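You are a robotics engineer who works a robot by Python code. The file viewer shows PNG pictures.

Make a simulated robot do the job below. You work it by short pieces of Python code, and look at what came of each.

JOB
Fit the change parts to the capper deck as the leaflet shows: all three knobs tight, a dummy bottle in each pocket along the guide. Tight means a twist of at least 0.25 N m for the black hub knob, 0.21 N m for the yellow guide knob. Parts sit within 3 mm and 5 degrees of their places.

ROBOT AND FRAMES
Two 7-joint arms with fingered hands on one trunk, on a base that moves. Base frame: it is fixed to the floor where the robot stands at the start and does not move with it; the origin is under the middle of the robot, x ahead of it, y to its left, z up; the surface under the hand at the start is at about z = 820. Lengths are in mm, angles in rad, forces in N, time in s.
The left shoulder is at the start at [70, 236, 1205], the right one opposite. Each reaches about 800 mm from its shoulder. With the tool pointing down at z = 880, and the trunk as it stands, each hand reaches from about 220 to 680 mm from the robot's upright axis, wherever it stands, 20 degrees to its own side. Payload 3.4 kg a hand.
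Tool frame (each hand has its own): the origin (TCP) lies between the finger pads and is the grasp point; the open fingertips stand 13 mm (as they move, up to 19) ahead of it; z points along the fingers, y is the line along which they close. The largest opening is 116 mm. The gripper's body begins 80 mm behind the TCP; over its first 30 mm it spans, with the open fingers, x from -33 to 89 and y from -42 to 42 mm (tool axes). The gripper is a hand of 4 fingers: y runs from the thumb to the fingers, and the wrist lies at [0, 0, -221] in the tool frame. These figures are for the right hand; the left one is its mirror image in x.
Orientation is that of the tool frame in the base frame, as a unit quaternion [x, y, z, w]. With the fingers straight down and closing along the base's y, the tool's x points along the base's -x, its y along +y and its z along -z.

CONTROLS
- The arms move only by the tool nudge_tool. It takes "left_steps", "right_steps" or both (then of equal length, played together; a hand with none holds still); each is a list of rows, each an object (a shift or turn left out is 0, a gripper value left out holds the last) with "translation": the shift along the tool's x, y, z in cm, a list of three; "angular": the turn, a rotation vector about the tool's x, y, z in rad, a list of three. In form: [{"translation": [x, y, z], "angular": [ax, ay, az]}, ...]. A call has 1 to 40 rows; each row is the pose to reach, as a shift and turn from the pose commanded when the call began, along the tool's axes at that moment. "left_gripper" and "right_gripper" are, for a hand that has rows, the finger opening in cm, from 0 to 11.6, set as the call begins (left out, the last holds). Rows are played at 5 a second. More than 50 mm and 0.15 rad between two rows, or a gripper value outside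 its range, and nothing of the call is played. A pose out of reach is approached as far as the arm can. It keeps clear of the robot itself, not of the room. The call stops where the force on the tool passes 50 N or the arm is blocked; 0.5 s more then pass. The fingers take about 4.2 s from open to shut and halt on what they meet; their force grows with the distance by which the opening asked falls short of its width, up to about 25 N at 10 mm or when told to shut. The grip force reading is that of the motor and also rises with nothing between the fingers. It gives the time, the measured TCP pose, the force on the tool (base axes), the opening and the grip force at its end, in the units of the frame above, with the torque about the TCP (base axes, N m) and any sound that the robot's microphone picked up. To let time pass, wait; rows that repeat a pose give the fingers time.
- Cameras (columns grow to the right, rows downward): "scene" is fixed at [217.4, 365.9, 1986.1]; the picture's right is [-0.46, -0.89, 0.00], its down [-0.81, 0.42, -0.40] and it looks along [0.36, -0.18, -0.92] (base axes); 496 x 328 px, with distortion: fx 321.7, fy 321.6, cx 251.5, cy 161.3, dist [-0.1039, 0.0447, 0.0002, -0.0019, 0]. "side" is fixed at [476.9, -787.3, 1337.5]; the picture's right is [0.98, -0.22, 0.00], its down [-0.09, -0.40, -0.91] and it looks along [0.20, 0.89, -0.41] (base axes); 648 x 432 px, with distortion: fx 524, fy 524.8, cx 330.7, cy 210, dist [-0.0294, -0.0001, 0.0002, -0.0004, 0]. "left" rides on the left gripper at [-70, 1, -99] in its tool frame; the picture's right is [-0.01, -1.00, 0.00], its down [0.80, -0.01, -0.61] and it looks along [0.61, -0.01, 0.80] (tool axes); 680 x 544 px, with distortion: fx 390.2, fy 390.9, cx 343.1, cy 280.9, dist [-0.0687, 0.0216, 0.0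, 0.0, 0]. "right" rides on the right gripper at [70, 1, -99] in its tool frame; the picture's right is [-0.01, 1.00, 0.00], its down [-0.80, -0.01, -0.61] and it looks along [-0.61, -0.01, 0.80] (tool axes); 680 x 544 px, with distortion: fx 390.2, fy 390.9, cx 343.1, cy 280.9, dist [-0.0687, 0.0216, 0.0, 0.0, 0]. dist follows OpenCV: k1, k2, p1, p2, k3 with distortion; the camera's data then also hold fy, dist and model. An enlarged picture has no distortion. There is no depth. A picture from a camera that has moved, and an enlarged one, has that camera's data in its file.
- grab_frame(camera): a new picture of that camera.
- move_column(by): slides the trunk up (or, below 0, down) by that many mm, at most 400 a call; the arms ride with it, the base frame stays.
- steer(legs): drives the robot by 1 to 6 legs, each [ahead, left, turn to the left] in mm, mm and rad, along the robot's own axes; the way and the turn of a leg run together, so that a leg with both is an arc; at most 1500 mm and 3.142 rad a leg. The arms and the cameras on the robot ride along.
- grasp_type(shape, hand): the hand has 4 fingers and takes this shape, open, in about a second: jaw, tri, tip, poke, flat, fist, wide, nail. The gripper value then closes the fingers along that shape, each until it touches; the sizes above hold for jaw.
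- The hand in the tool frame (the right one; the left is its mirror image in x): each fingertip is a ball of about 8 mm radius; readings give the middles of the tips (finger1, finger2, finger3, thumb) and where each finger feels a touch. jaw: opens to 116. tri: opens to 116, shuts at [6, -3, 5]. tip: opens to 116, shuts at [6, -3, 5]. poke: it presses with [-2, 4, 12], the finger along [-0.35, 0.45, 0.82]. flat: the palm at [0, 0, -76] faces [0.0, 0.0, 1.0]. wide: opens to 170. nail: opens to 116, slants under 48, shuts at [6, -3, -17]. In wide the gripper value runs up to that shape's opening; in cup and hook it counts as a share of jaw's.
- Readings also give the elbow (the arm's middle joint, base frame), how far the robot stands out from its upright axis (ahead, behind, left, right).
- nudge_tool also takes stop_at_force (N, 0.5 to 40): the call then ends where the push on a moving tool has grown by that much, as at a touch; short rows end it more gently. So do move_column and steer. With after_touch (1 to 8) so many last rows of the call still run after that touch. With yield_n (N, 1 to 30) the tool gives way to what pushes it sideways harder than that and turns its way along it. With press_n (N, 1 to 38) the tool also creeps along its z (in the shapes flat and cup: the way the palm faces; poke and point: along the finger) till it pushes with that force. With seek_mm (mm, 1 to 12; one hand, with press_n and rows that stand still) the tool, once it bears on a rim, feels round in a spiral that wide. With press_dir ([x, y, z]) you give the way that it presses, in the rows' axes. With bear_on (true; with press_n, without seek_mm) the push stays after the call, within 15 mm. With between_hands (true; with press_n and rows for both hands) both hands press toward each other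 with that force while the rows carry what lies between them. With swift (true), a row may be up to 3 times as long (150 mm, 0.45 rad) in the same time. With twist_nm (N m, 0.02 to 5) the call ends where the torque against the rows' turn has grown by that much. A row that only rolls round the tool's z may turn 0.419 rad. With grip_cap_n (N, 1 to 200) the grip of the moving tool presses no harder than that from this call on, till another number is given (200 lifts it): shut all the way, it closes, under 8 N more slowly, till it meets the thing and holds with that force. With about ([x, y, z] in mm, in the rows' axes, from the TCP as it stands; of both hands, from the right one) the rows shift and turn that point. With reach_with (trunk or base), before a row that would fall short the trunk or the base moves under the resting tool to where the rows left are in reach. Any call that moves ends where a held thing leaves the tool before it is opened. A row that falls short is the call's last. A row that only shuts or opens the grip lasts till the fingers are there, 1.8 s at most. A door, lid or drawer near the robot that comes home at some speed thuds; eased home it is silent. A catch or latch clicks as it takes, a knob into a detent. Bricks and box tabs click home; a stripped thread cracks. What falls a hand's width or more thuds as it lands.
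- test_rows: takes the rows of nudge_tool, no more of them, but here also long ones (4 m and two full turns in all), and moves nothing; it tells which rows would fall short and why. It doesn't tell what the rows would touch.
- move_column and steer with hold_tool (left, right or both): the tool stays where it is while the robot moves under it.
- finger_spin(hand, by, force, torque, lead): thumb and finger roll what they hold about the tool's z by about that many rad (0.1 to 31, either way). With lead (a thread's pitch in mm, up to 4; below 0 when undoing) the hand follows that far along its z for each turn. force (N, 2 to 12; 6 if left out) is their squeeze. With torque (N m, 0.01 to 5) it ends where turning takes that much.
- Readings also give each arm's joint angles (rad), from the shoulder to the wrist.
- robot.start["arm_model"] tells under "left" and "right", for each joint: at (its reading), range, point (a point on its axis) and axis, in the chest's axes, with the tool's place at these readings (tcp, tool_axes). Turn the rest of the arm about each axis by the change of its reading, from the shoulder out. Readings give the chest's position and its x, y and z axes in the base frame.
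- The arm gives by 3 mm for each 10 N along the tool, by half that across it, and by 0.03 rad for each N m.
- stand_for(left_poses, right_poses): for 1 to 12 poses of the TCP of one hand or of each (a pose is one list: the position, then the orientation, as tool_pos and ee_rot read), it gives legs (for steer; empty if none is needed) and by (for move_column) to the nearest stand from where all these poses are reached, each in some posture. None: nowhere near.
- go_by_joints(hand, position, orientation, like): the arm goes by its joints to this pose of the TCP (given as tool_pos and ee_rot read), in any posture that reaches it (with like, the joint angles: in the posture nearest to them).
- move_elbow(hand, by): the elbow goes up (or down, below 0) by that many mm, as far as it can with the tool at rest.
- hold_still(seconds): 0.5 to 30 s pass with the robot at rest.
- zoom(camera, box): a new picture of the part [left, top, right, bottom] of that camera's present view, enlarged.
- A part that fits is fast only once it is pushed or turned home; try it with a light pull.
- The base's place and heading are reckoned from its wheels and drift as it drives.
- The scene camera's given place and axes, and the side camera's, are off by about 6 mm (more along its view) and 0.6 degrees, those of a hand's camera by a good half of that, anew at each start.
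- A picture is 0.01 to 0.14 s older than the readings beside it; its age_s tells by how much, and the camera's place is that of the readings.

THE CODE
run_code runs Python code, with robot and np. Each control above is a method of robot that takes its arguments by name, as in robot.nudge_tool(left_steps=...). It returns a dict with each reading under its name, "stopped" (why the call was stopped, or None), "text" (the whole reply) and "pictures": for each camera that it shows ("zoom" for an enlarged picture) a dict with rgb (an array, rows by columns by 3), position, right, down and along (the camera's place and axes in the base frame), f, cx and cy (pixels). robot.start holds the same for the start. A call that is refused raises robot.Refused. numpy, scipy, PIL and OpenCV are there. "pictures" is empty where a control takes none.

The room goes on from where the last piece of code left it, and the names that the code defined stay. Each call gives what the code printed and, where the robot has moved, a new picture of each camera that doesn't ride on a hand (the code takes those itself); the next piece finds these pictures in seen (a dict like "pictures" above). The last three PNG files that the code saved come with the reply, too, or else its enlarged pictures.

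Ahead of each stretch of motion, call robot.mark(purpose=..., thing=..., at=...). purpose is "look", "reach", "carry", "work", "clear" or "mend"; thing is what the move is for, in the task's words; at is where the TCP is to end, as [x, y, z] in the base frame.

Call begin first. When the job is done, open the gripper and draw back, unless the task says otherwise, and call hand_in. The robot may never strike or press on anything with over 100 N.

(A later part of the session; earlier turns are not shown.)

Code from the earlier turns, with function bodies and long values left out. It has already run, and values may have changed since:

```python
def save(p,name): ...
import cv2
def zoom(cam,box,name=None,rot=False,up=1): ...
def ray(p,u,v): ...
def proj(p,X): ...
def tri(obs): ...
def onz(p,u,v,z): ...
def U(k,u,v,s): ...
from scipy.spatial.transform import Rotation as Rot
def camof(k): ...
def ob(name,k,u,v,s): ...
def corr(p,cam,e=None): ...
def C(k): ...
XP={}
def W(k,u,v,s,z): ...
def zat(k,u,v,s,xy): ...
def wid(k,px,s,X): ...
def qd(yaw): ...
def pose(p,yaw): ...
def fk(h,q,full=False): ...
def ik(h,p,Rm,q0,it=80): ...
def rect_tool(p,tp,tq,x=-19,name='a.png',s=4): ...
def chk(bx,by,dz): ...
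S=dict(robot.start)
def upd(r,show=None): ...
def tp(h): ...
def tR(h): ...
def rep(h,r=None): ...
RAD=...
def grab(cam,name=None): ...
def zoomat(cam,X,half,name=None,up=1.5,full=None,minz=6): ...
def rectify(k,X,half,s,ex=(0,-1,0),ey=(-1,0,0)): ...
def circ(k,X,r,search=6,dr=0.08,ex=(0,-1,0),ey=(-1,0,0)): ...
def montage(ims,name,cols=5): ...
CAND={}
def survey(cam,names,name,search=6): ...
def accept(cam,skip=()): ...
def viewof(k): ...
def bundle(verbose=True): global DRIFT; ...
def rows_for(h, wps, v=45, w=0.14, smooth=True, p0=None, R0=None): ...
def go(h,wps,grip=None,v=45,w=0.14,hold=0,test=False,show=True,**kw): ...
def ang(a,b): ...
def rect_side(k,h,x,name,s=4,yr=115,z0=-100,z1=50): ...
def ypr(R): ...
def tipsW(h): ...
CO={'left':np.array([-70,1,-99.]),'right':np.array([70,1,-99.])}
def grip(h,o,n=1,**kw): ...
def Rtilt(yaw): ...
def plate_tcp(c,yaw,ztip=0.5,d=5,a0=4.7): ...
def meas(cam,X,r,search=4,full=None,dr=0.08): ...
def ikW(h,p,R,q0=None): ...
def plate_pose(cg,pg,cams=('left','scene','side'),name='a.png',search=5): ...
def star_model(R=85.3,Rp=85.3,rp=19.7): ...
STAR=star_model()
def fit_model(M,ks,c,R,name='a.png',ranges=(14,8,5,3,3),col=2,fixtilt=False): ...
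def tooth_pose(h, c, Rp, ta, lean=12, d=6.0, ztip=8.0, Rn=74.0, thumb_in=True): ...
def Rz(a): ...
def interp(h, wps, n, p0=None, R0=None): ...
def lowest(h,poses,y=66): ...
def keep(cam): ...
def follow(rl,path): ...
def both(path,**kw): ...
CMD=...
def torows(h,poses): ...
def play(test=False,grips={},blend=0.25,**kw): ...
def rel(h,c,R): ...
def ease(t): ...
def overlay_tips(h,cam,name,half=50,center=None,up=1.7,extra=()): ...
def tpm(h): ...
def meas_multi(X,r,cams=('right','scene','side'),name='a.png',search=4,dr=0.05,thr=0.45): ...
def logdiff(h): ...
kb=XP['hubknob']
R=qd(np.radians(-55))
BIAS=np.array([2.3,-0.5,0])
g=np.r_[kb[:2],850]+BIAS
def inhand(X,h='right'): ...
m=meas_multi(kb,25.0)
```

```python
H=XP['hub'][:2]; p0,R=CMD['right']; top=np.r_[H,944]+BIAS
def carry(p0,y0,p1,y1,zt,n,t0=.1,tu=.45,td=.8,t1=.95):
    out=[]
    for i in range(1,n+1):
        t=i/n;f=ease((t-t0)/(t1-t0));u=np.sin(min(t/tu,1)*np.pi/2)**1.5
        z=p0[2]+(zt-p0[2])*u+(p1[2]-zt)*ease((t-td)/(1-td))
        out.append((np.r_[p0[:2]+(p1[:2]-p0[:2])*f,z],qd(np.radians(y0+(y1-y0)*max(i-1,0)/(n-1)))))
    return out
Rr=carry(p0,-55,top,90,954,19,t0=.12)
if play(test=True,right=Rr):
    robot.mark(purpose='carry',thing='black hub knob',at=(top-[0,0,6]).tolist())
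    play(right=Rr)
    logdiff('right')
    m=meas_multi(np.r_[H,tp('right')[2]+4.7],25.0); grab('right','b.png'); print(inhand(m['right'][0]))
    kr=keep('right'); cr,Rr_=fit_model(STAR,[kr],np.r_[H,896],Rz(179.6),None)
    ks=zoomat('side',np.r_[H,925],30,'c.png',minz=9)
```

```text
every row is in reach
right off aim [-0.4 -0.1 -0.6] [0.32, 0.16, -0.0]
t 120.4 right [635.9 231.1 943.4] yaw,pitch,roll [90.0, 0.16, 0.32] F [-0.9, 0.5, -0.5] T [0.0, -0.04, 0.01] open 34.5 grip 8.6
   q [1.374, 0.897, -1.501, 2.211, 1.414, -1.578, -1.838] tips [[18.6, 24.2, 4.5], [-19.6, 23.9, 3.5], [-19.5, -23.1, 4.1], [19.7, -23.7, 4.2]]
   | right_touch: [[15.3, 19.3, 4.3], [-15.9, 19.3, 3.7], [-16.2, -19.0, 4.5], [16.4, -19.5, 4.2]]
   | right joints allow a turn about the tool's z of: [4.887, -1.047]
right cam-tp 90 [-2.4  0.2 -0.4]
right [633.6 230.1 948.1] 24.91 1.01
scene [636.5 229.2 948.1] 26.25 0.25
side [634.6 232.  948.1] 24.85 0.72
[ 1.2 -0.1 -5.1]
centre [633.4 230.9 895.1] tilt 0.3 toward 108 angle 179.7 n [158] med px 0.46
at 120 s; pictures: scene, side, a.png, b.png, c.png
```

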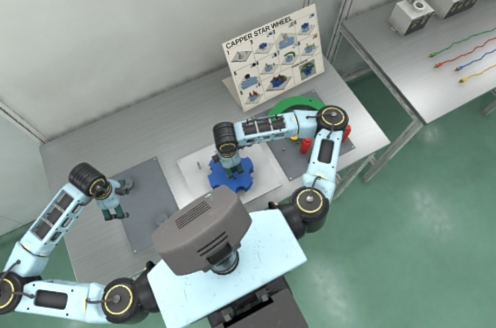

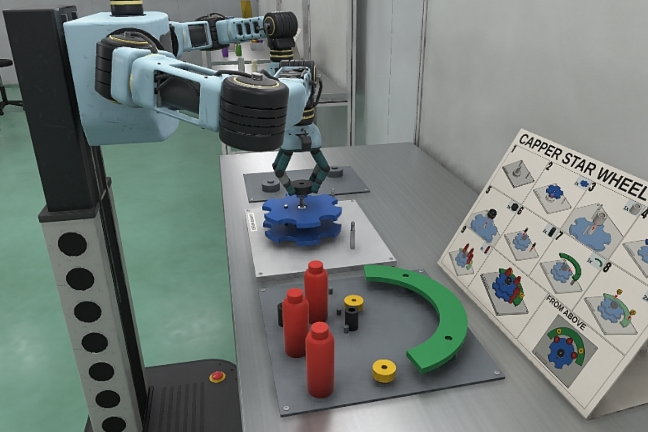

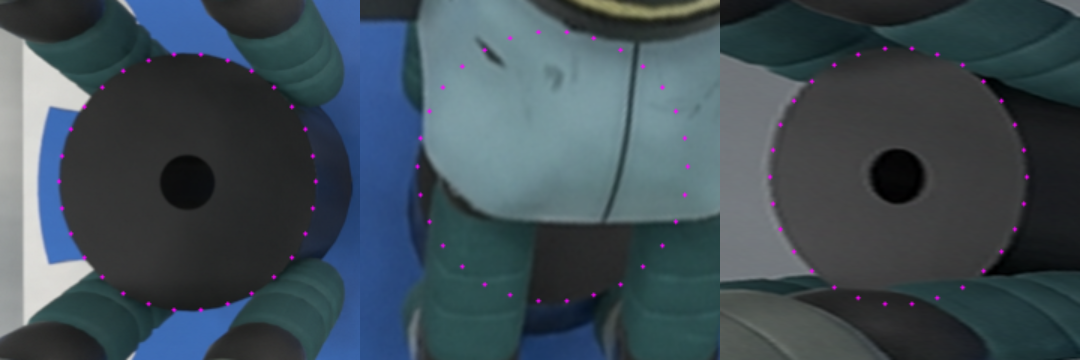

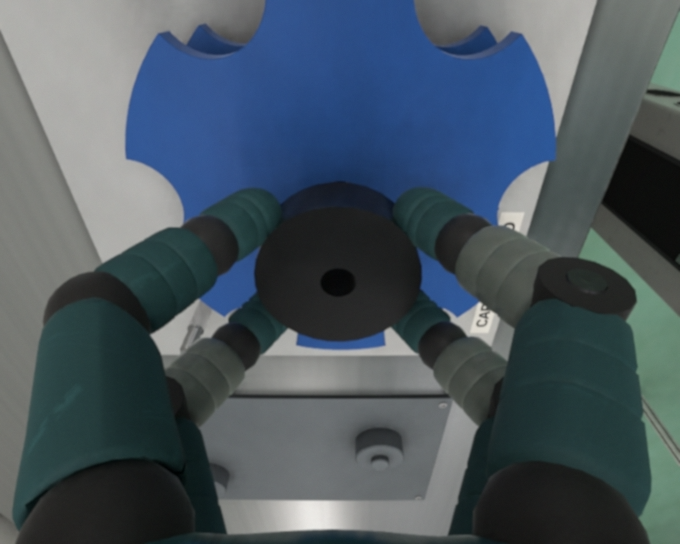

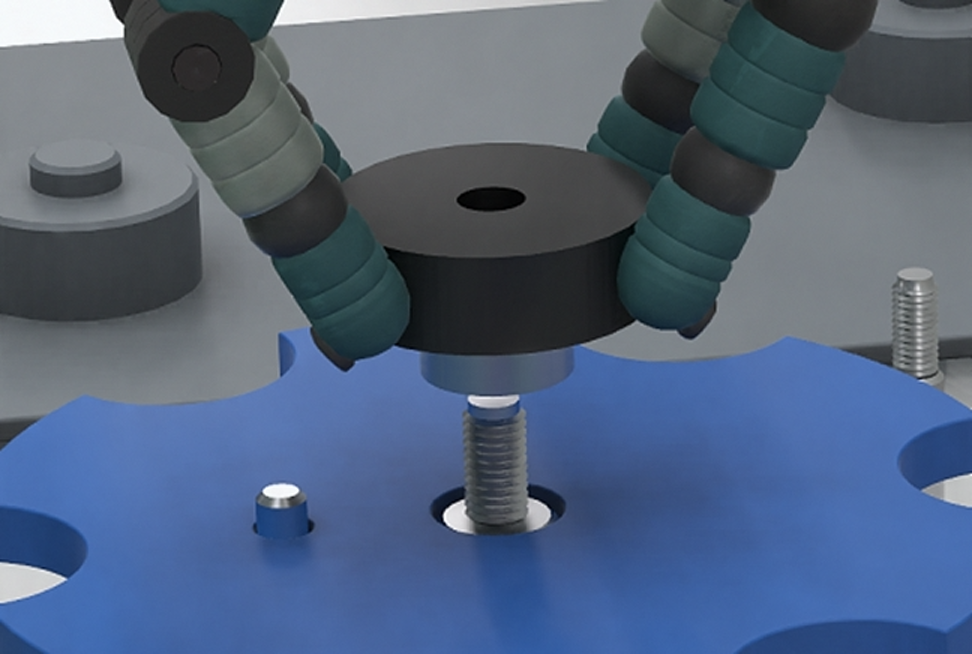

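```python
p0,R=CMD['right']; p1=p0+[-0.7,0.2,0]
r=play(right=[(p1-[0,0,z],R) for z in (1,3,5,6.5,8,9.5,11,12.5,14)],stop_at_force=3)
ks=zoomat('side',np.r_[H,925],30,'c.png',minz=9); grab('right','b.png')
m=meas_multi(np.r_[H,tp('right')[2]+4.7],25.0,cams=('right','side'),name=None);print(inhand(m['right'][0]))
```

```text
right off aim [ 0.2 -1.4  1. ] [0.24, 0.12, -0.0]
t 122.6 right [635.7 230.  930.9] yaw,pitch,roll [90.0, 0.16, 0.32] F [0.9, 0.0, -1.2] T [0.01, 0.0, -0.04] open 34.5 grip 8.3
   q [1.349, 0.895, -1.52, 2.206, 1.379, -1.555, -1.84] tips [[18.6, 24.2, 4.5], [-19.6, 23.9, 3.5], [-19.5, -23.1, 4.1], [19.7, -23.7, 4.2]]
   | right_touch: [[15.4, 19.0, 4.1], [-16.0, 19.1, 4.2], [-16.9, -18.9, 3.7], [16.4, -19.4, 3.8]]
   | right joints allow a turn about the tool's z of: [4.887, -1.047]
right [633.  229.8 935.6] 24.83 0.99
side [634.1 231.7 935.6] 25.05 0.73
[ 1.6  0.1 -5.7]
at 123 s; pictures: scene, side, c.png, b.png
```

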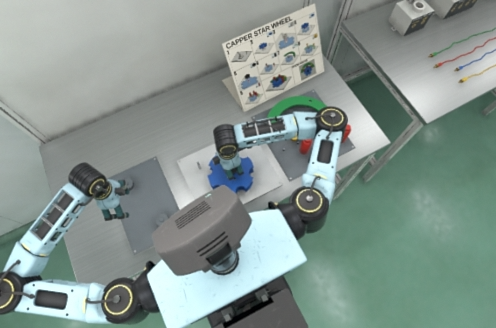

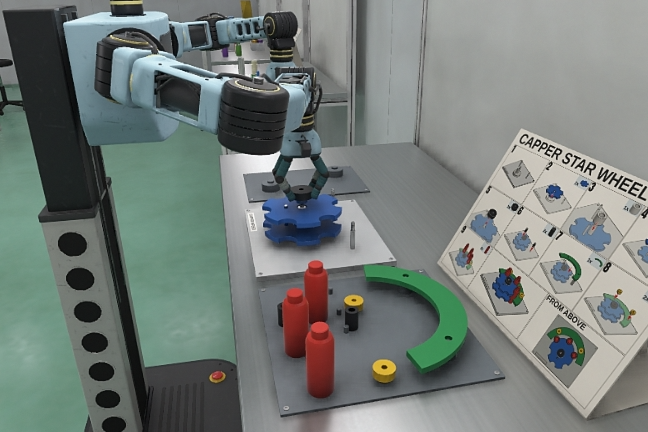

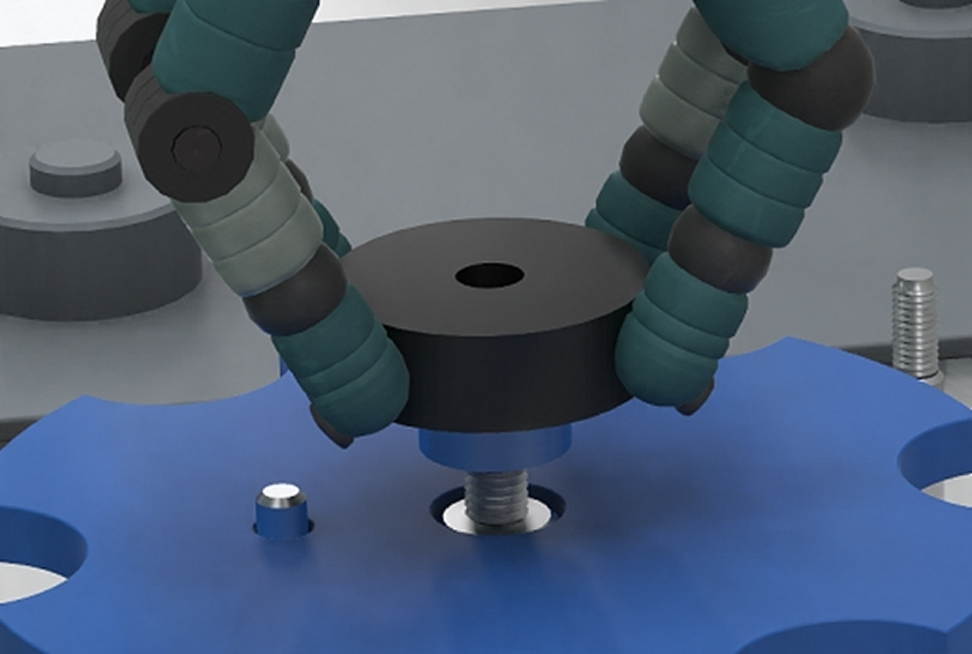

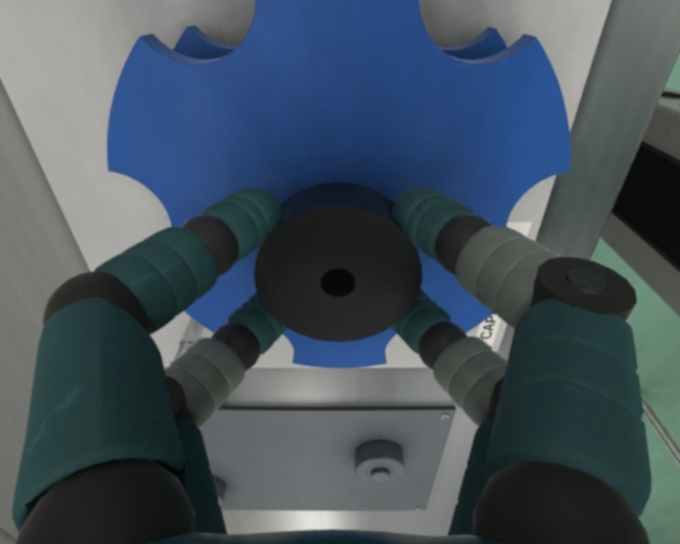

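```python
p0,R=CMD['right']
r=play(right=[(p0-[0,0,z],R) for z in np.arange(1.2,11,1.2)],stop_at_force=3)
def knob_z(xy,zg,r,cam='side',name=None):
    m=meas(cam,np.r_[xy,zg],r,6,dr=0.02); o,d=ray(*m[4]); t=(np.array(xy)-o[:2])@d[:2]/(d[:2]@d[:2]); q=o+t*d
    print(cam,'knob top',np.round(q,2).tolist(),'r',round(m[1],2),'score',round(m[2],2))
    if name: montage([cv2.resize(m[3],(400,400))],name)
    return q[2]
ks=zoomat('side',np.r_[H,925],30,'c.png',minz=9); grab('right','b.png')
zk=knob_z(H,tp('right')[2]+4.7,25)
```

```text
STOPPED: stopped in row 5 (right hand): the force on the tool changed by as much as was asked; the commanded pose now lies on the row's line, as far along as the tool got
right off aim [-0.6  0.6  6.3] [0.18, 0.09, -0.24]
t 124.1 right [634.9 231.6 925.6] yaw,pitch,roll [90.24, 0.16, 0.32] F [1.4, -0.4, -2.3] T [0.02, -0.03, 0.0] open 34.4 grip 8.7
   q [1.339, 0.892, -1.527, 2.203, 1.365, -1.548, -1.838] tips [[18.6, 24.2, 4.5], [-18.7, 22.9, 4.2], [-19.3, -23.9, 4.2], [19.7, -23.7, 4.2]]
   | right_touch: [[15.7, 19.8, 3.7], [-15.5, 18.5, 4.0], [-16.3, -19.2, 4.1], [16.4, -18.6, 4.1]]
   | right joints allow a turn about the tool's z of: [4.887, -1.047]
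   | stopped in row 5 (right hand): the force on the tool changed by as much as was asked; the commanded pose now lies on the row's line, as far along as the tool got
side knob top [634.08, 231.65, 930.49] r 24.96 score 0.78
at 124 s; pictures: scene, side, c.png, b.png
```

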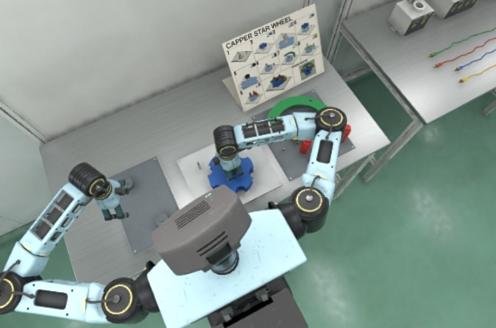

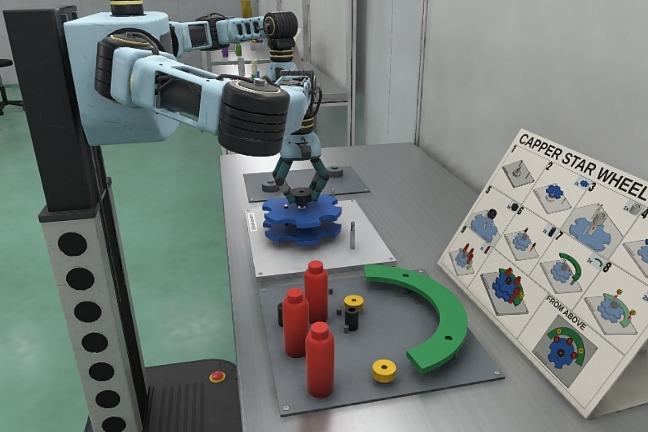

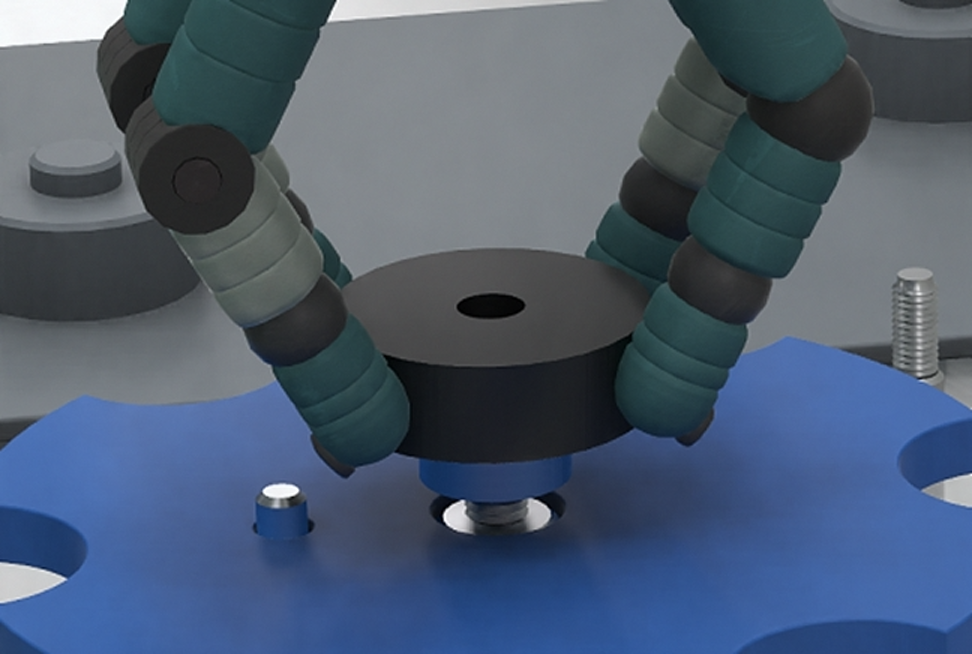

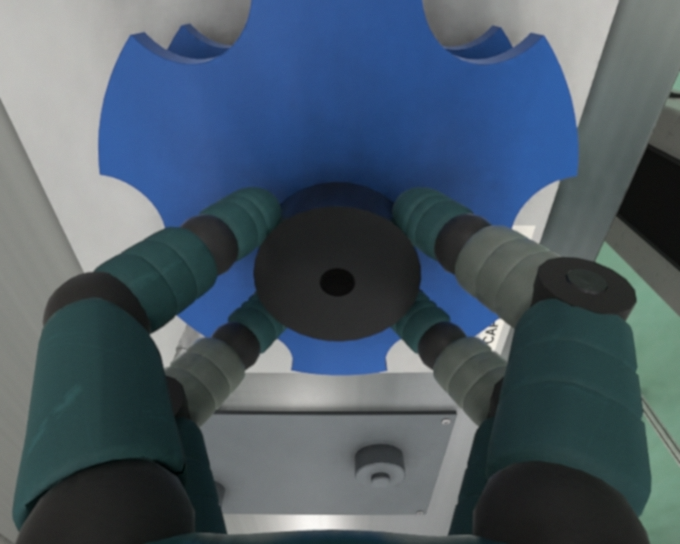

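```python
def spin(a,dz=0,step=0.4,grip=None,dxy=(0,0),pre=0,h='right',show=True,**kw):
    n=int(np.ceil(abs(a)/step)); p0,R0=CMD[h]
    d=np.r_[dxy,-dz]
    rows=[{'translation':[0,0,0],'angular':[0,0,0]}]*pre+[{'translation':(R0.inv().apply(d*i/n)/10).tolist(),'angular':[0,0,a*i/n]} for i in range(1,n+1)]
    q0=S[h+'_joint angles'][6]; args={h+'_steps':rows}
    if grip is not None: args[h+'_gripper']=grip/10
    r=upd(robot.nudge_tool(**args,**kw),h if show else None)
    CMD[h]=[tp(h),tR(h)] if (r['stopped'] or 'press_n' in kw) else [p0+d,R0*Rot.from_rotvec([0,0,a])]
    return r
robot.mark(purpose='work',thing='black hub knob',at=(np.r_[H,920]+BIAS).tolist())
r=spin(4.7,dz=1.7,twist_nm=0.25)
ks=zoomat('side',np.r_[H,925],30,'c.png',minz=9); grab('right','b.png')
zk=knob_z(H,tp('right')[2]+4.7,25,name='a.png')
```

```text
t 127.2 right [633.4 231.3 924.4] yaw,pitch,roll [-179.2, 0.23, -0.23] F [0.8, 1.1, 1.6] T [0.01, -0.01, 0.02] open 33.8 grip 12.1
   q [1.066, 0.862, -1.25, 2.203, 1.26, -1.698, 2.817] tips [[18.6, 24.2, 4.5], [-18.6, 23.9, 4.2], [-18.9, -22.8, 4.2], [19.3, -23.3, 3.8]]
   | right_touch: [[15.7, 18.5, 5.1], [-16.7, 19.0, 3.8], [-15.9, -17.8, 3.8], [15.9, -18.9, 4.1]]
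   | right joints allow a turn about the tool's z of: [0.175, -5.76]
side knob top [635.78, 231.39, 929.41] r 24.81 score 0.39
at 127 s; pictures: scene, side, c.png, b.png, a.png
```

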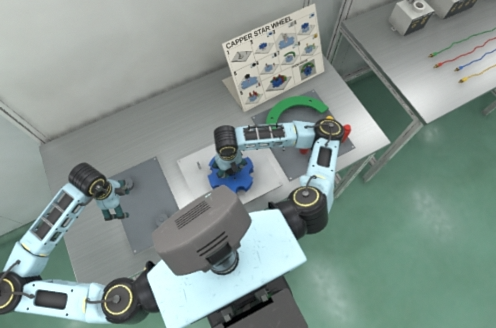

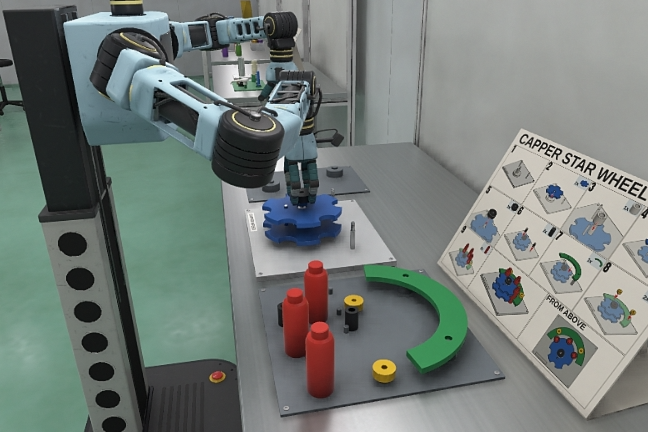

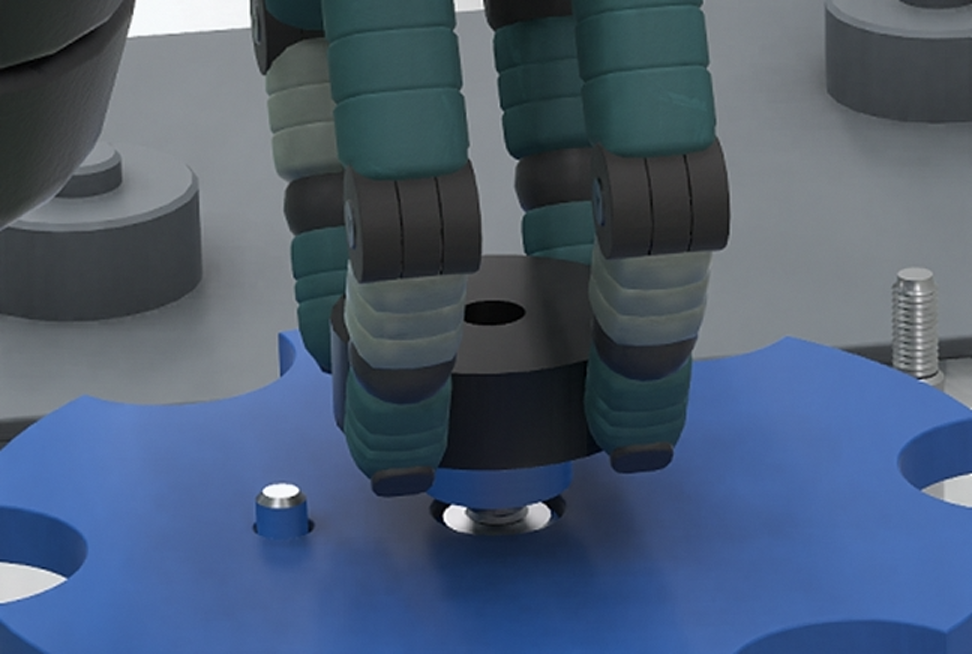

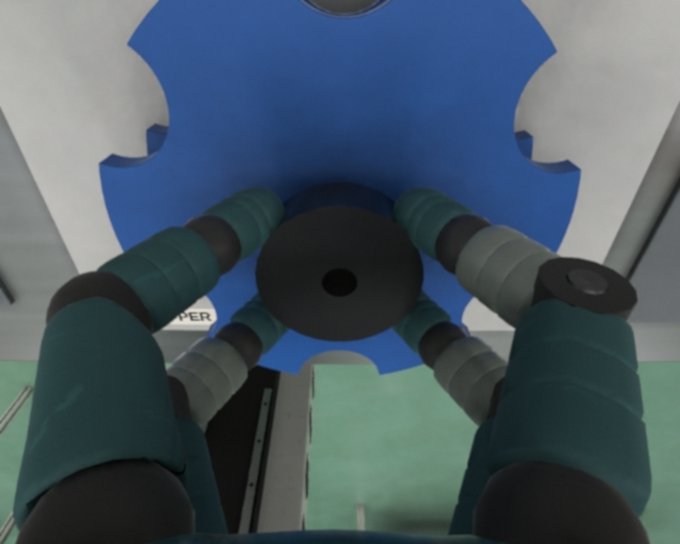

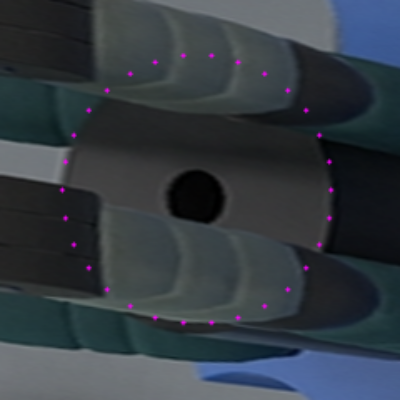

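```python
CMD['right'][0][:2]=[634.6,231.4]; CMD['right'][1]=qd(np.radians(-179.2))
def stroke(back,fwd,op,cl,pitch,zmin,cap=8,tw=0.12,step=0.4):
    z=CMD['right'][0][2]; dz=pitch*fwd/2/np.pi
    r=spin(-back,dz=min(0,z-dz-zmin),grip=op,pre=1,show=False)
    if r['stopped']: rep('right',r); return r
    print('open',S['right_opening'],tp('right'),S['right_joint angles'][6],S.get('right_touch') if 'right_touch' in r else '')
    return spin(fwd,dz=dz,grip=cl,pre=1,grip_cap_n=cap,twist_nm=tw,step=step)
for i in range(2):
    r=stroke(5.5,5.5,50,25,1.5,921)
    zk=knob_z(H,zk-1.3,5.2)
    if r['stopped']: break
ks=zoomat('side',np.r_[H,925],30,'c.png',minz=9); grab('right','b.png')
```

```text
open 50.5 [634.7 231.3 924.3] -2.637 
t 135.5 right [635.1 230.8 922.4] yaw,pitch,roll [-179.31, 0.11, -0.12] F [0.5, 1.3, 0.7] T [0.01, 0.02, 0.0] open 35.5 grip 7.8
   q [1.051, 0.859, -1.239, 2.199, 1.25, -1.703, 2.817] tips [[19.6, 23.6, 4.3], [-19.1, 22.7, 2.9], [-19.3, -23.7, 3.7], [19.2, -24.2, 2.9]]
   | right_touch: [[13.6, 21.1, 4.1], [-15.4, 19.6, 4.0], [-14.2, -20.0, 3.9], [14.7, -19.1, 2.6]]
   | right joints allow a turn about the tool's z of: [0.175, -5.76]
side knob top [634.21, 231.63, 928.11] r 5.1 score 0.91
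open 50.1 [634.5 231.9 922.4] -2.637 
t 143.8 right [634.5 231.6 920.4] yaw,pitch,roll [-179.08, 0.11, -0.12] F [1.3, 0.3, 1.1] T [0.02, 0.01, 0.04] open 35.3 grip 5.9
   q [1.049, 0.862, -1.243, 2.197, 1.253, -1.698, 2.812] tips [[19.1, 23.9, 3.7], [-18.7, 24.1, 4.4], [-19.0, -24.5, 3.6], [19.4, -25.4, 4.1]]
   | right_touch: [[15.2, 19.0, 3.8], [-16.0, 18.3, 4.2], [-15.0, -19.0, 4.3], [16.6, -19.2, 4.1]]
   | right joints allow a turn about the tool's z of: [0.175, -5.76]
side knob top [634.27, 231.62, 926.82] r 5.1 score 0.93
at 144 s; pictures: scene, side, c.png, b.png
```

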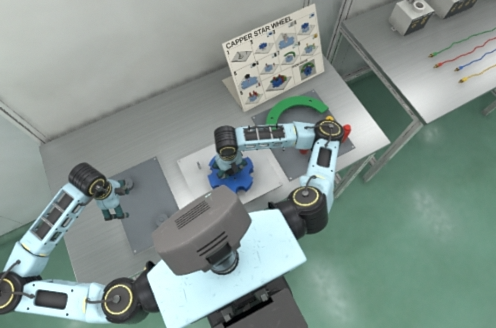

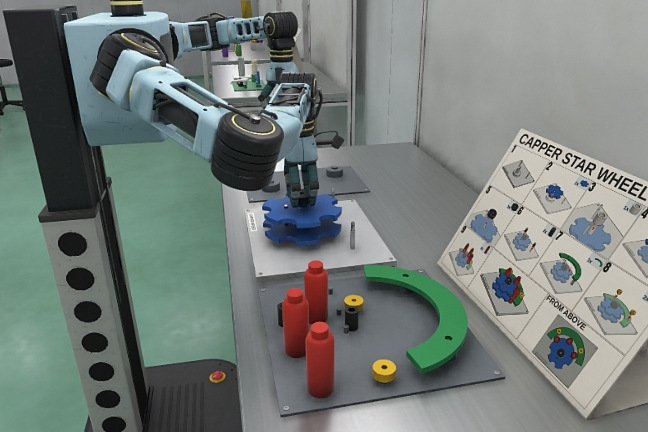

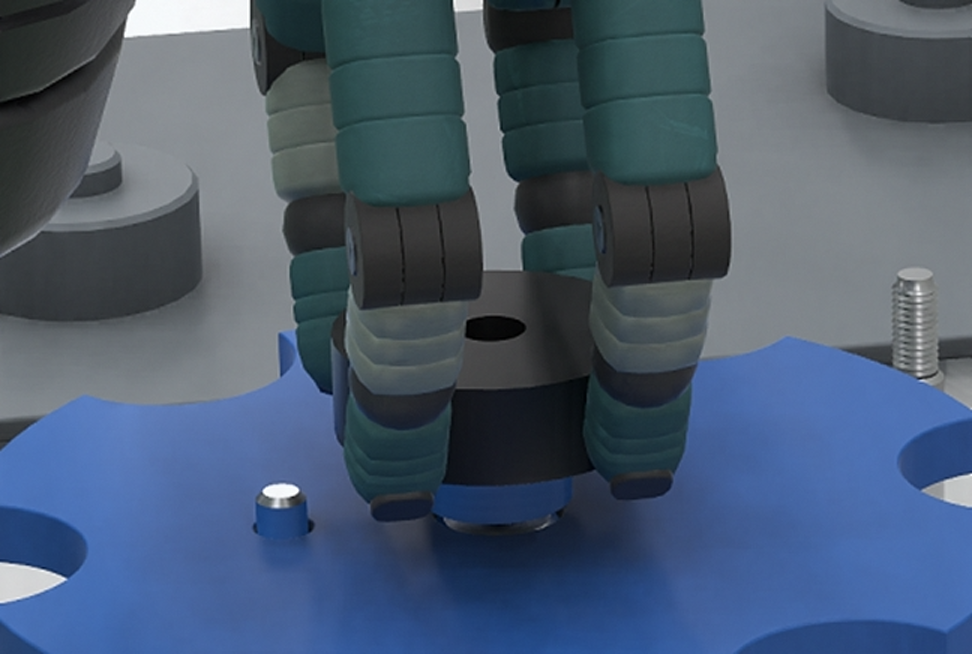

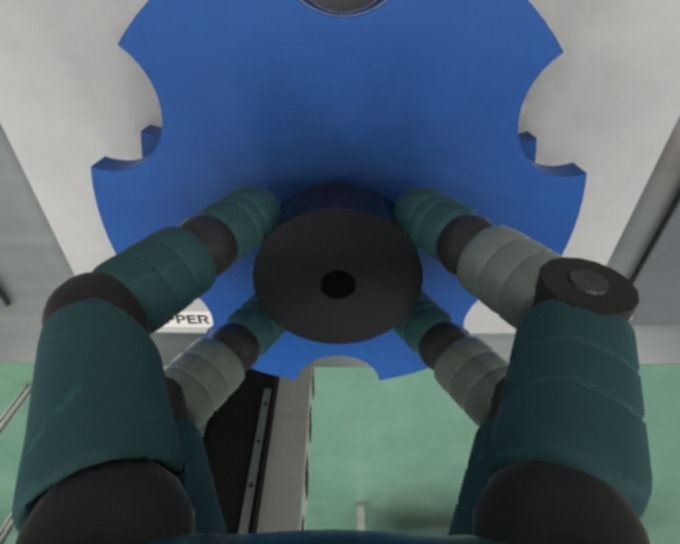

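```python
for i in range(2):
    r=stroke(5.5,5.5,50,25,1.5,921.3,tw=0.15,step=0.4 if i==0 else 0.3)
    zk=knob_z(H,zk-1.3,5.2)
    if r['stopped']: break
ks=zoomat('side',np.r_[H,925],30,'c.png',minz=9); grab('right','b.png')
```

```text
open 50.7 [633.5 231.1 921.5] -2.639 
t 152.1 right [635.2 232.  921.1] yaw,pitch,roll [-179.08, -0.12, -0.11] F [-0.1, 0.5, -0.2] T [0.01, -0.02, 0.03] open 34.3 grip 6.0
   q [1.065, 0.864, -1.255, 2.196, 1.26, -1.691, 2.812] tips [[19.4, 24.1, 4.5], [-18.4, 22.7, 3.9], [-19.7, -24.0, 4.0], [19.0, -24.2, 3.9]]
   | right_touch: [[13.5, 20.7, 4.1], [-15.8, 19.3, 3.8], [-14.5, -19.7, 3.2], [14.4, -19.3, 3.9]]
   | right joints allow a turn about the tool's z of: [0.175, -5.76]
side knob top [634.27, 231.62, 925.51] r 5.1 score 0.91
open 50.9 [633.8 230.6 923.2] -2.641 
STOPPED: stopped in row 20 (right hand): the torque grew by the amount asked; the commanded pose is now the measured one
t 161.6 right [635.1 231.4 921.9] yaw,pitch,roll [-173.23, 0.01, 0.11] F [1.7, -0.1, 1.4] T [0.03, -0.06, -0.15] open 35.3 grip 7.9
   q [1.065, 0.866, -1.257, 2.197, 1.26, -1.688, 2.709] tips [[18.9, 23.8, 4.3], [-18.6, 23.3, 3.7], [-18.9, -22.4, 3.5], [19.1, -23.3, 4.1]]
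   | right_touch: [[15.1, 19.9, 4.7], [-13.9, 19.2, 3.9], [-14.4, -19.2, 4.4], [15.1, -19.9, 3.2]]
   | right joints allow a turn about the tool's z of: [0.349, -5.76]
   | stopped in row 20 (right hand): the torque grew by the amount asked; the commanded pose is now the measured one
side knob top [634.33, 231.62, 924.23] r 5.1 score 0.51
at 162 s; pictures: scene, side, c.png, b.png
```

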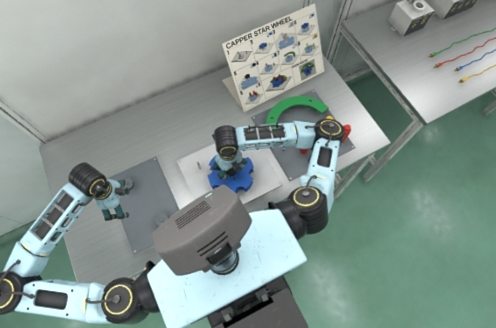

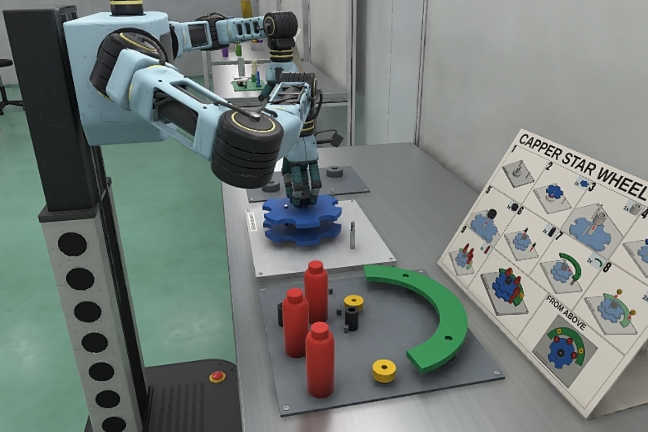

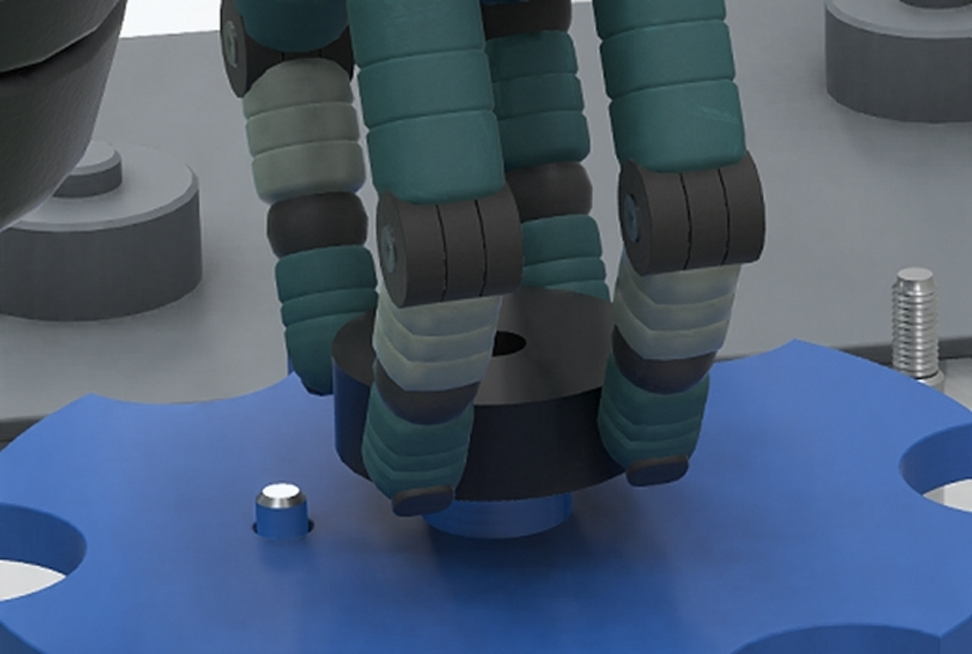

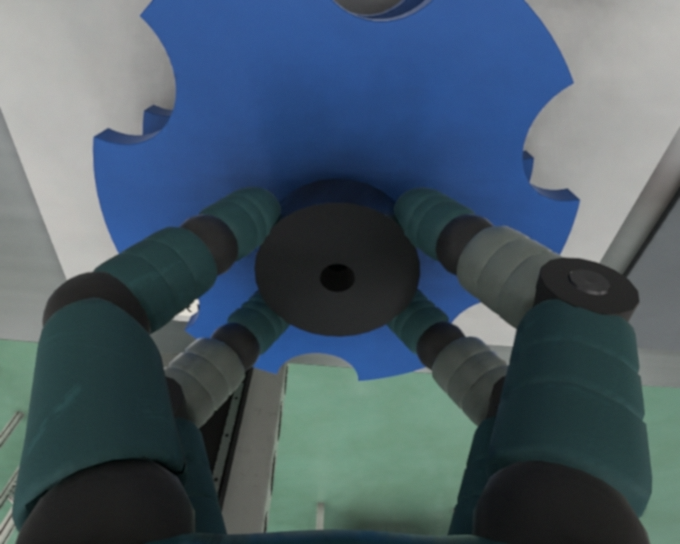

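```python
r=spin(0.15,step=0.04,grip=20,pre=1,grip_cap_n=22)
print(r['text'][-600:])
```

```text
t 163.1 right [635.1 231.4 921.4] yaw,pitch,roll [-180.8, -0.23, -0.12] F [0.7, 1.0, 0.7] T [0.0, -0.05, 0.45] open 34.6 grip 21.6
   q [1.051, 0.862, -1.244, 2.196, 1.255, -1.698, 2.84] tips [[18.9, 21.7, 2.6], [-18.8, 21.7, 2.6], [-19.4, -22.0, 3.0], [19.6, -22.7, 3.1]]
   | right_touch: [[14.4, 19.6, 3.0], [-15.2, 18.1, 3.7], [-15.4, -18.4, 2.9], [16.4, -19.3, 3.1]]
   | right joints allow a turn about the tool's z of: [0.175, -5.934]
 [[18.9, 21.7, 2.6], [-18.8, 21.7, 2.6], [-19.4, -22.0, 3.0], [19.6, -22.7, 3.1]]
right_touch: [[14.4, 19.6, 3.0], [-15.2, 18.1, 3.7], [-15.4, -18.4, 2.9], [16.4, -19.3, 3.1]]
right_joint angles: [1.051, 0.862, -1.244, 2.196, 1.255, -1.698, 2.84]
right_elbow: [512.9, -48.9, 1112.6]
right joints allow a turn about the tool's z of: [0.175, -5.934]
trunk travel left (down, up): [-711.0, 229.0]
robot x, y, heading: [270.7, 379.8, -0.002]
stands out: [464.0, 263.0, 540.0, 494.0]
chest position: [269.2, 380.9, 1204.3]
chest axes: [[1.0, -0.004, -0.0028], [0.004, 1.0, -0.0004], [0.0028, 0.0004, 1.0]]
at 163 s; pictures: scene, side
```

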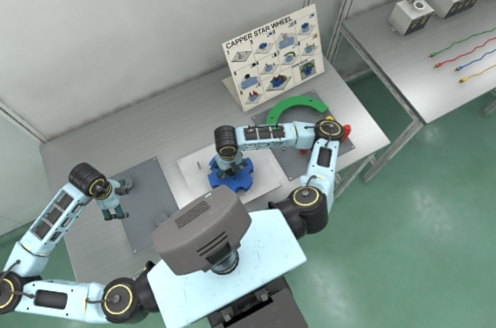

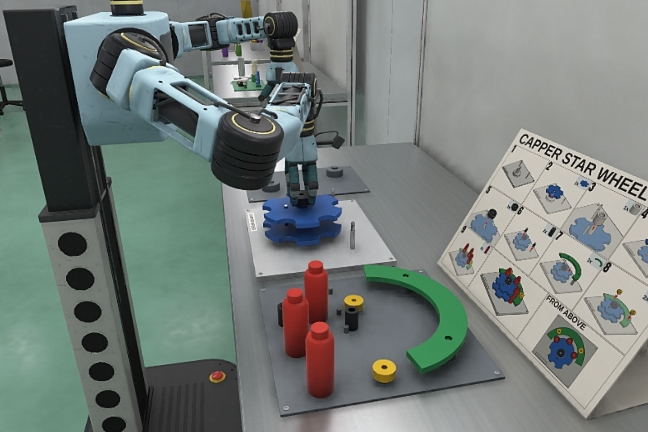

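```python
pr,Rr0=CMD['right']
robot.mark(purpose='clear',thing='black hub knob',at=(pr+[0,0,35]).tolist())
play(right=[(pr,Rr0)],grips={'right':48})
def pinch_tcp(X,yaw,d=8): return np.array(X,float)-qd(np.radians(yaw)).apply([19,0,4.5])-[0,0,d]+BIAS
g=pinch_tcp(XP['slv1'],-203); print(g)
n=15
Rr=interp('right',[(1/n,pr+[0,0,10],None),(2/n,pr+[0,-3,30],None),(3/n,pr+[-8,-25,38],None),(10/n,np.r_[g[:2]+[2,22],958],-201),(11/n,np.r_[g[:2]+[0,3],950],-203),(12/n,np.r_[g[:2],935],None),(1,np.r_[g[:2],885],None)],n)
if play(test=True,right=Rr+[(g,Rr[-1][1])]):
    robot.mark(purpose='reach',thing='black sleeve',at=g.tolist())
    play(right=Rr[:3]+Rr[3:],grips={'right':42})
    survey('right',['slv1','tr_nl'],'a.png',5)
    overlay_tips('right','side','b.png',55,center=tp('right')+[10,0,10]);overlay_tips('right','right','c.png',up=1.3);logdiff('right')
    print(inhand(onz(C(CAND['right']['slv1'][0]),*CAND['right']['slv1'][1:],XP['slv1'][2])))
```

```text
right off aim [-0.4 -0.4  0.1] [-0.23, -0.1, -0.22]
t 164.1 right [634.7 231.  922. ] yaw,pitch,roll [-181.6, -0.11, -0.12] F [-0.3, 0.0, -0.2] T [0.01, 0.0, 0.03] open 49.2 grip 0.0
   q [1.051, 0.862, -1.243, 2.196, 1.257, -1.7, 2.854] tips [[18.5, 32.4, 4.8], [-19.6, 32.3, 5.2], [-19.6, -32.9, 4.8], [17.8, -33.2, 4.7]]
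   | left_mean force: [0.29, -0.04, -0.25]
   | right_mean force: [0.57, 0.5, -0.48]
   | right joints allow a turn about the tool's z of: [0.175, -5.934]
[538.4 -67.3 855.7]
every row is in reach
right off aim [-0.6 -0.  -3.5] [0.14, 0.09, -0.4]
t 168.0 right [537.8 -67.3 881.5] yaw,pitch,roll [-202.6, 0.09, 0.13] F [-0.7, 0.3, 0.0] T [-0.03, 0.02, 0.02] open 41.9 grip 0.0
   q [0.876, 1.958, -1.386, 2.227, 1.48, -1.047, 2.281] tips [[19.7, 29.0, 4.7], [-18.8, 29.2, 5.3], [-19.2, -27.9, 4.6], [18.0, -28.9, 4.0]]
   | right joints allow a turn about the tool's z of: [0.698, -5.236]
right slv1 [0.5 0.4 0. ] 11.03 1.09
right tr_nl [ 4.8 -0.3  0. ] 3.5 0.16
side px/mm 6.20917148106081
right px/mm 4.448905787671486
right cam-tp -203 [-0.2  0.3  0.6]
[17.8 -0.1 22.9]
at 168 s; pictures: scene, side, a.png, b.png, c.png
```

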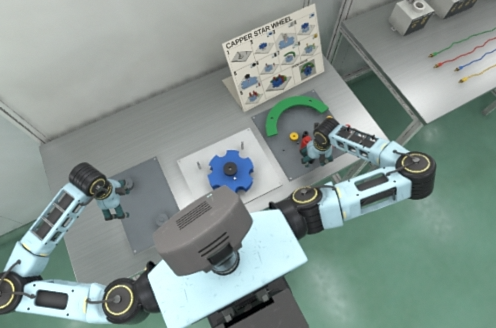

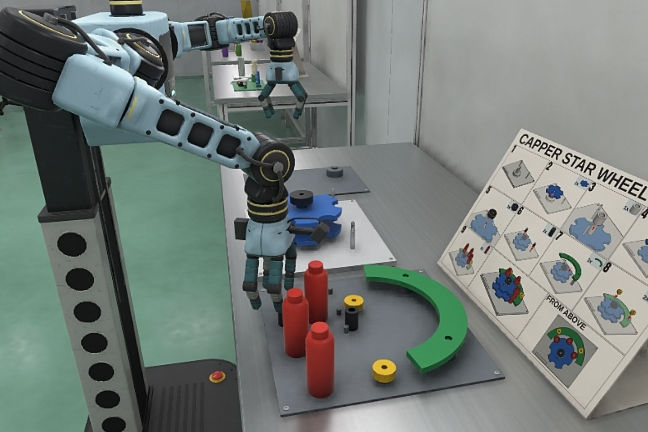

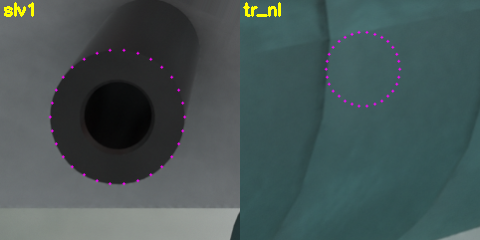

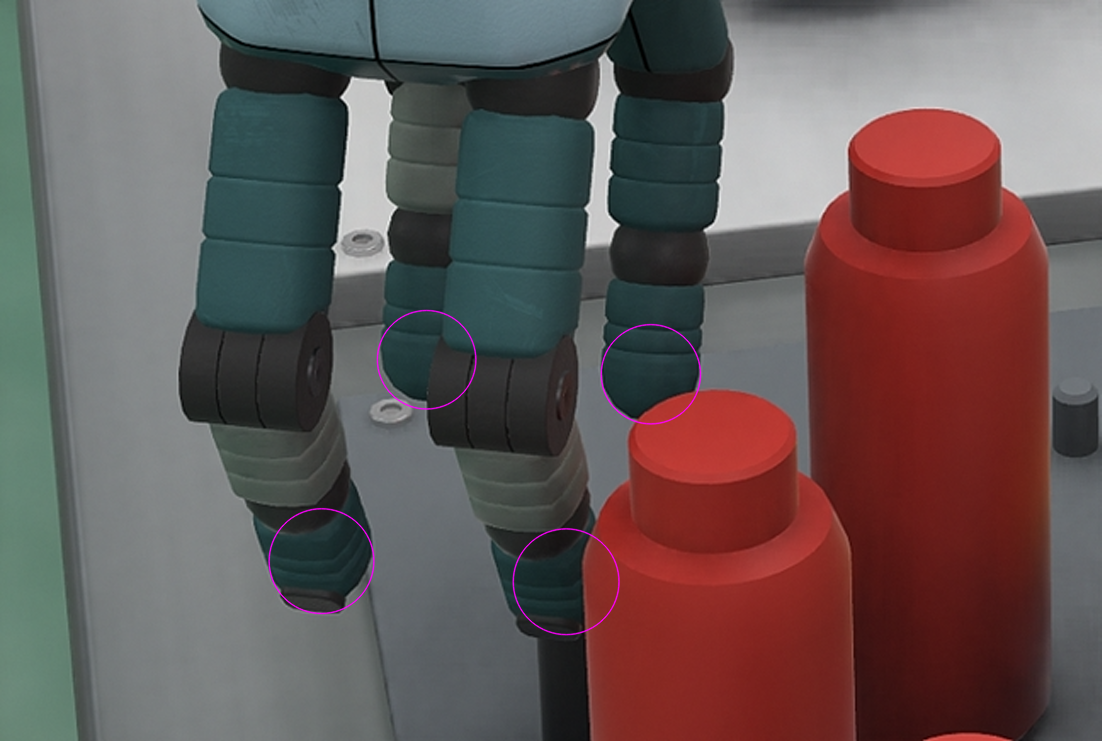

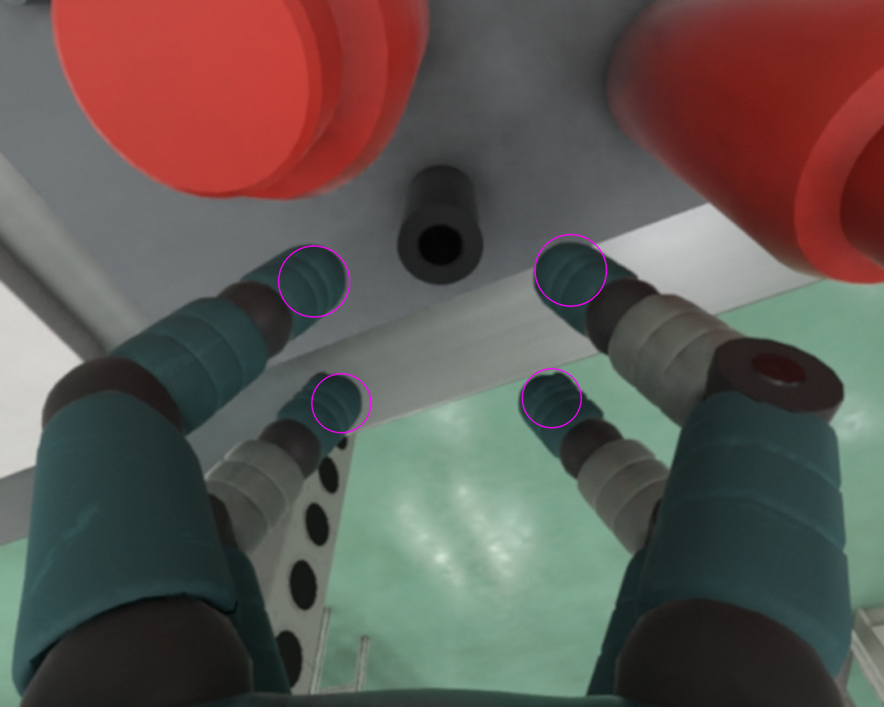

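```python
CB=np.array([0.8,0,0])
def descend_to(want,have,steps=(.35,.7,.92,1)):
    p0,R=CMD['right']; d=tR('right').apply(np.array(have)-CB-np.array(want)); 
    return play(right=[(p0+d*[min(1,f*1.5),min(1,f*1.5),f],R) for f in steps])
descend_to([19,0,-3.5],[17.8,-0.1,22.9])
play(right=[tuple(CMD['right'])],grips={'right':0},grip_cap_n=9)
m=meas_multi(XP['slv1'],11.0,cams=('right','scene')); grab('right','b.png'); print(inhand(m['right'][0]));logdiff('right')
```

```text
right off aim [ 1.1 -0.   1.7] [0.08, -0.05, -0.3]
t 169.3 right [537.6 -66.4 859.4] yaw,pitch,roll [-202.6, -0.02, 0.11] F [-0.1, -0.4, -0.7] T [-0.02, -0.02, 0.04] open 41.9 grip 0.0
   q [0.841, 1.911, -1.428, 2.197, 1.424, -0.988, 2.311] tips [[19.7, 29.0, 4.7], [-18.8, 29.2, 5.3], [-19.2, -27.9, 4.6], [18.0, -28.9, 4.0]]
   | right joints allow a turn about the tool's z of: [0.698, -5.236]
right off aim [ 1.1 -0.1  1.2] [0.08, 0.08, -0.23]
t 171.8 right [537.9 -66.5 859.3] yaw,pitch,roll [-202.6, 0.09, 0.13] F [0.9, 0.0, -0.2] T [0.0, 0.03, 0.02] open 10.8 grip 9.1
   q [0.841, 1.909, -1.428, 2.196, 1.424, -0.988, 2.311] tips [[19.1, 16.3, 4.9], [-18.8, 6.7, 4.1], [-19.2, -4.4, 4.8], [17.1, -16.8, 3.5]]
   | left_mean force: [-0.04, -0.06, 0.19]
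   | right_mean force: [-0.21, 0.05, 0.21]
   | right_touch: [[18.4, 10.3, 5.1], -, -, [18.5, -10.7, 3.3]]
   | right joints allow a turn about the tool's z of: [0.698, -5.236]
right [552.7 -72.9 859.2] 11.18 0.75
scene [550.9 -70.1 859.2] 11.55 0.2
[18.  -0.8 -0.4]
right cam-tp -203 [-2.1 -0.1 -0.5]
at 172 s; pictures: scene, side, a.png, b.png
```

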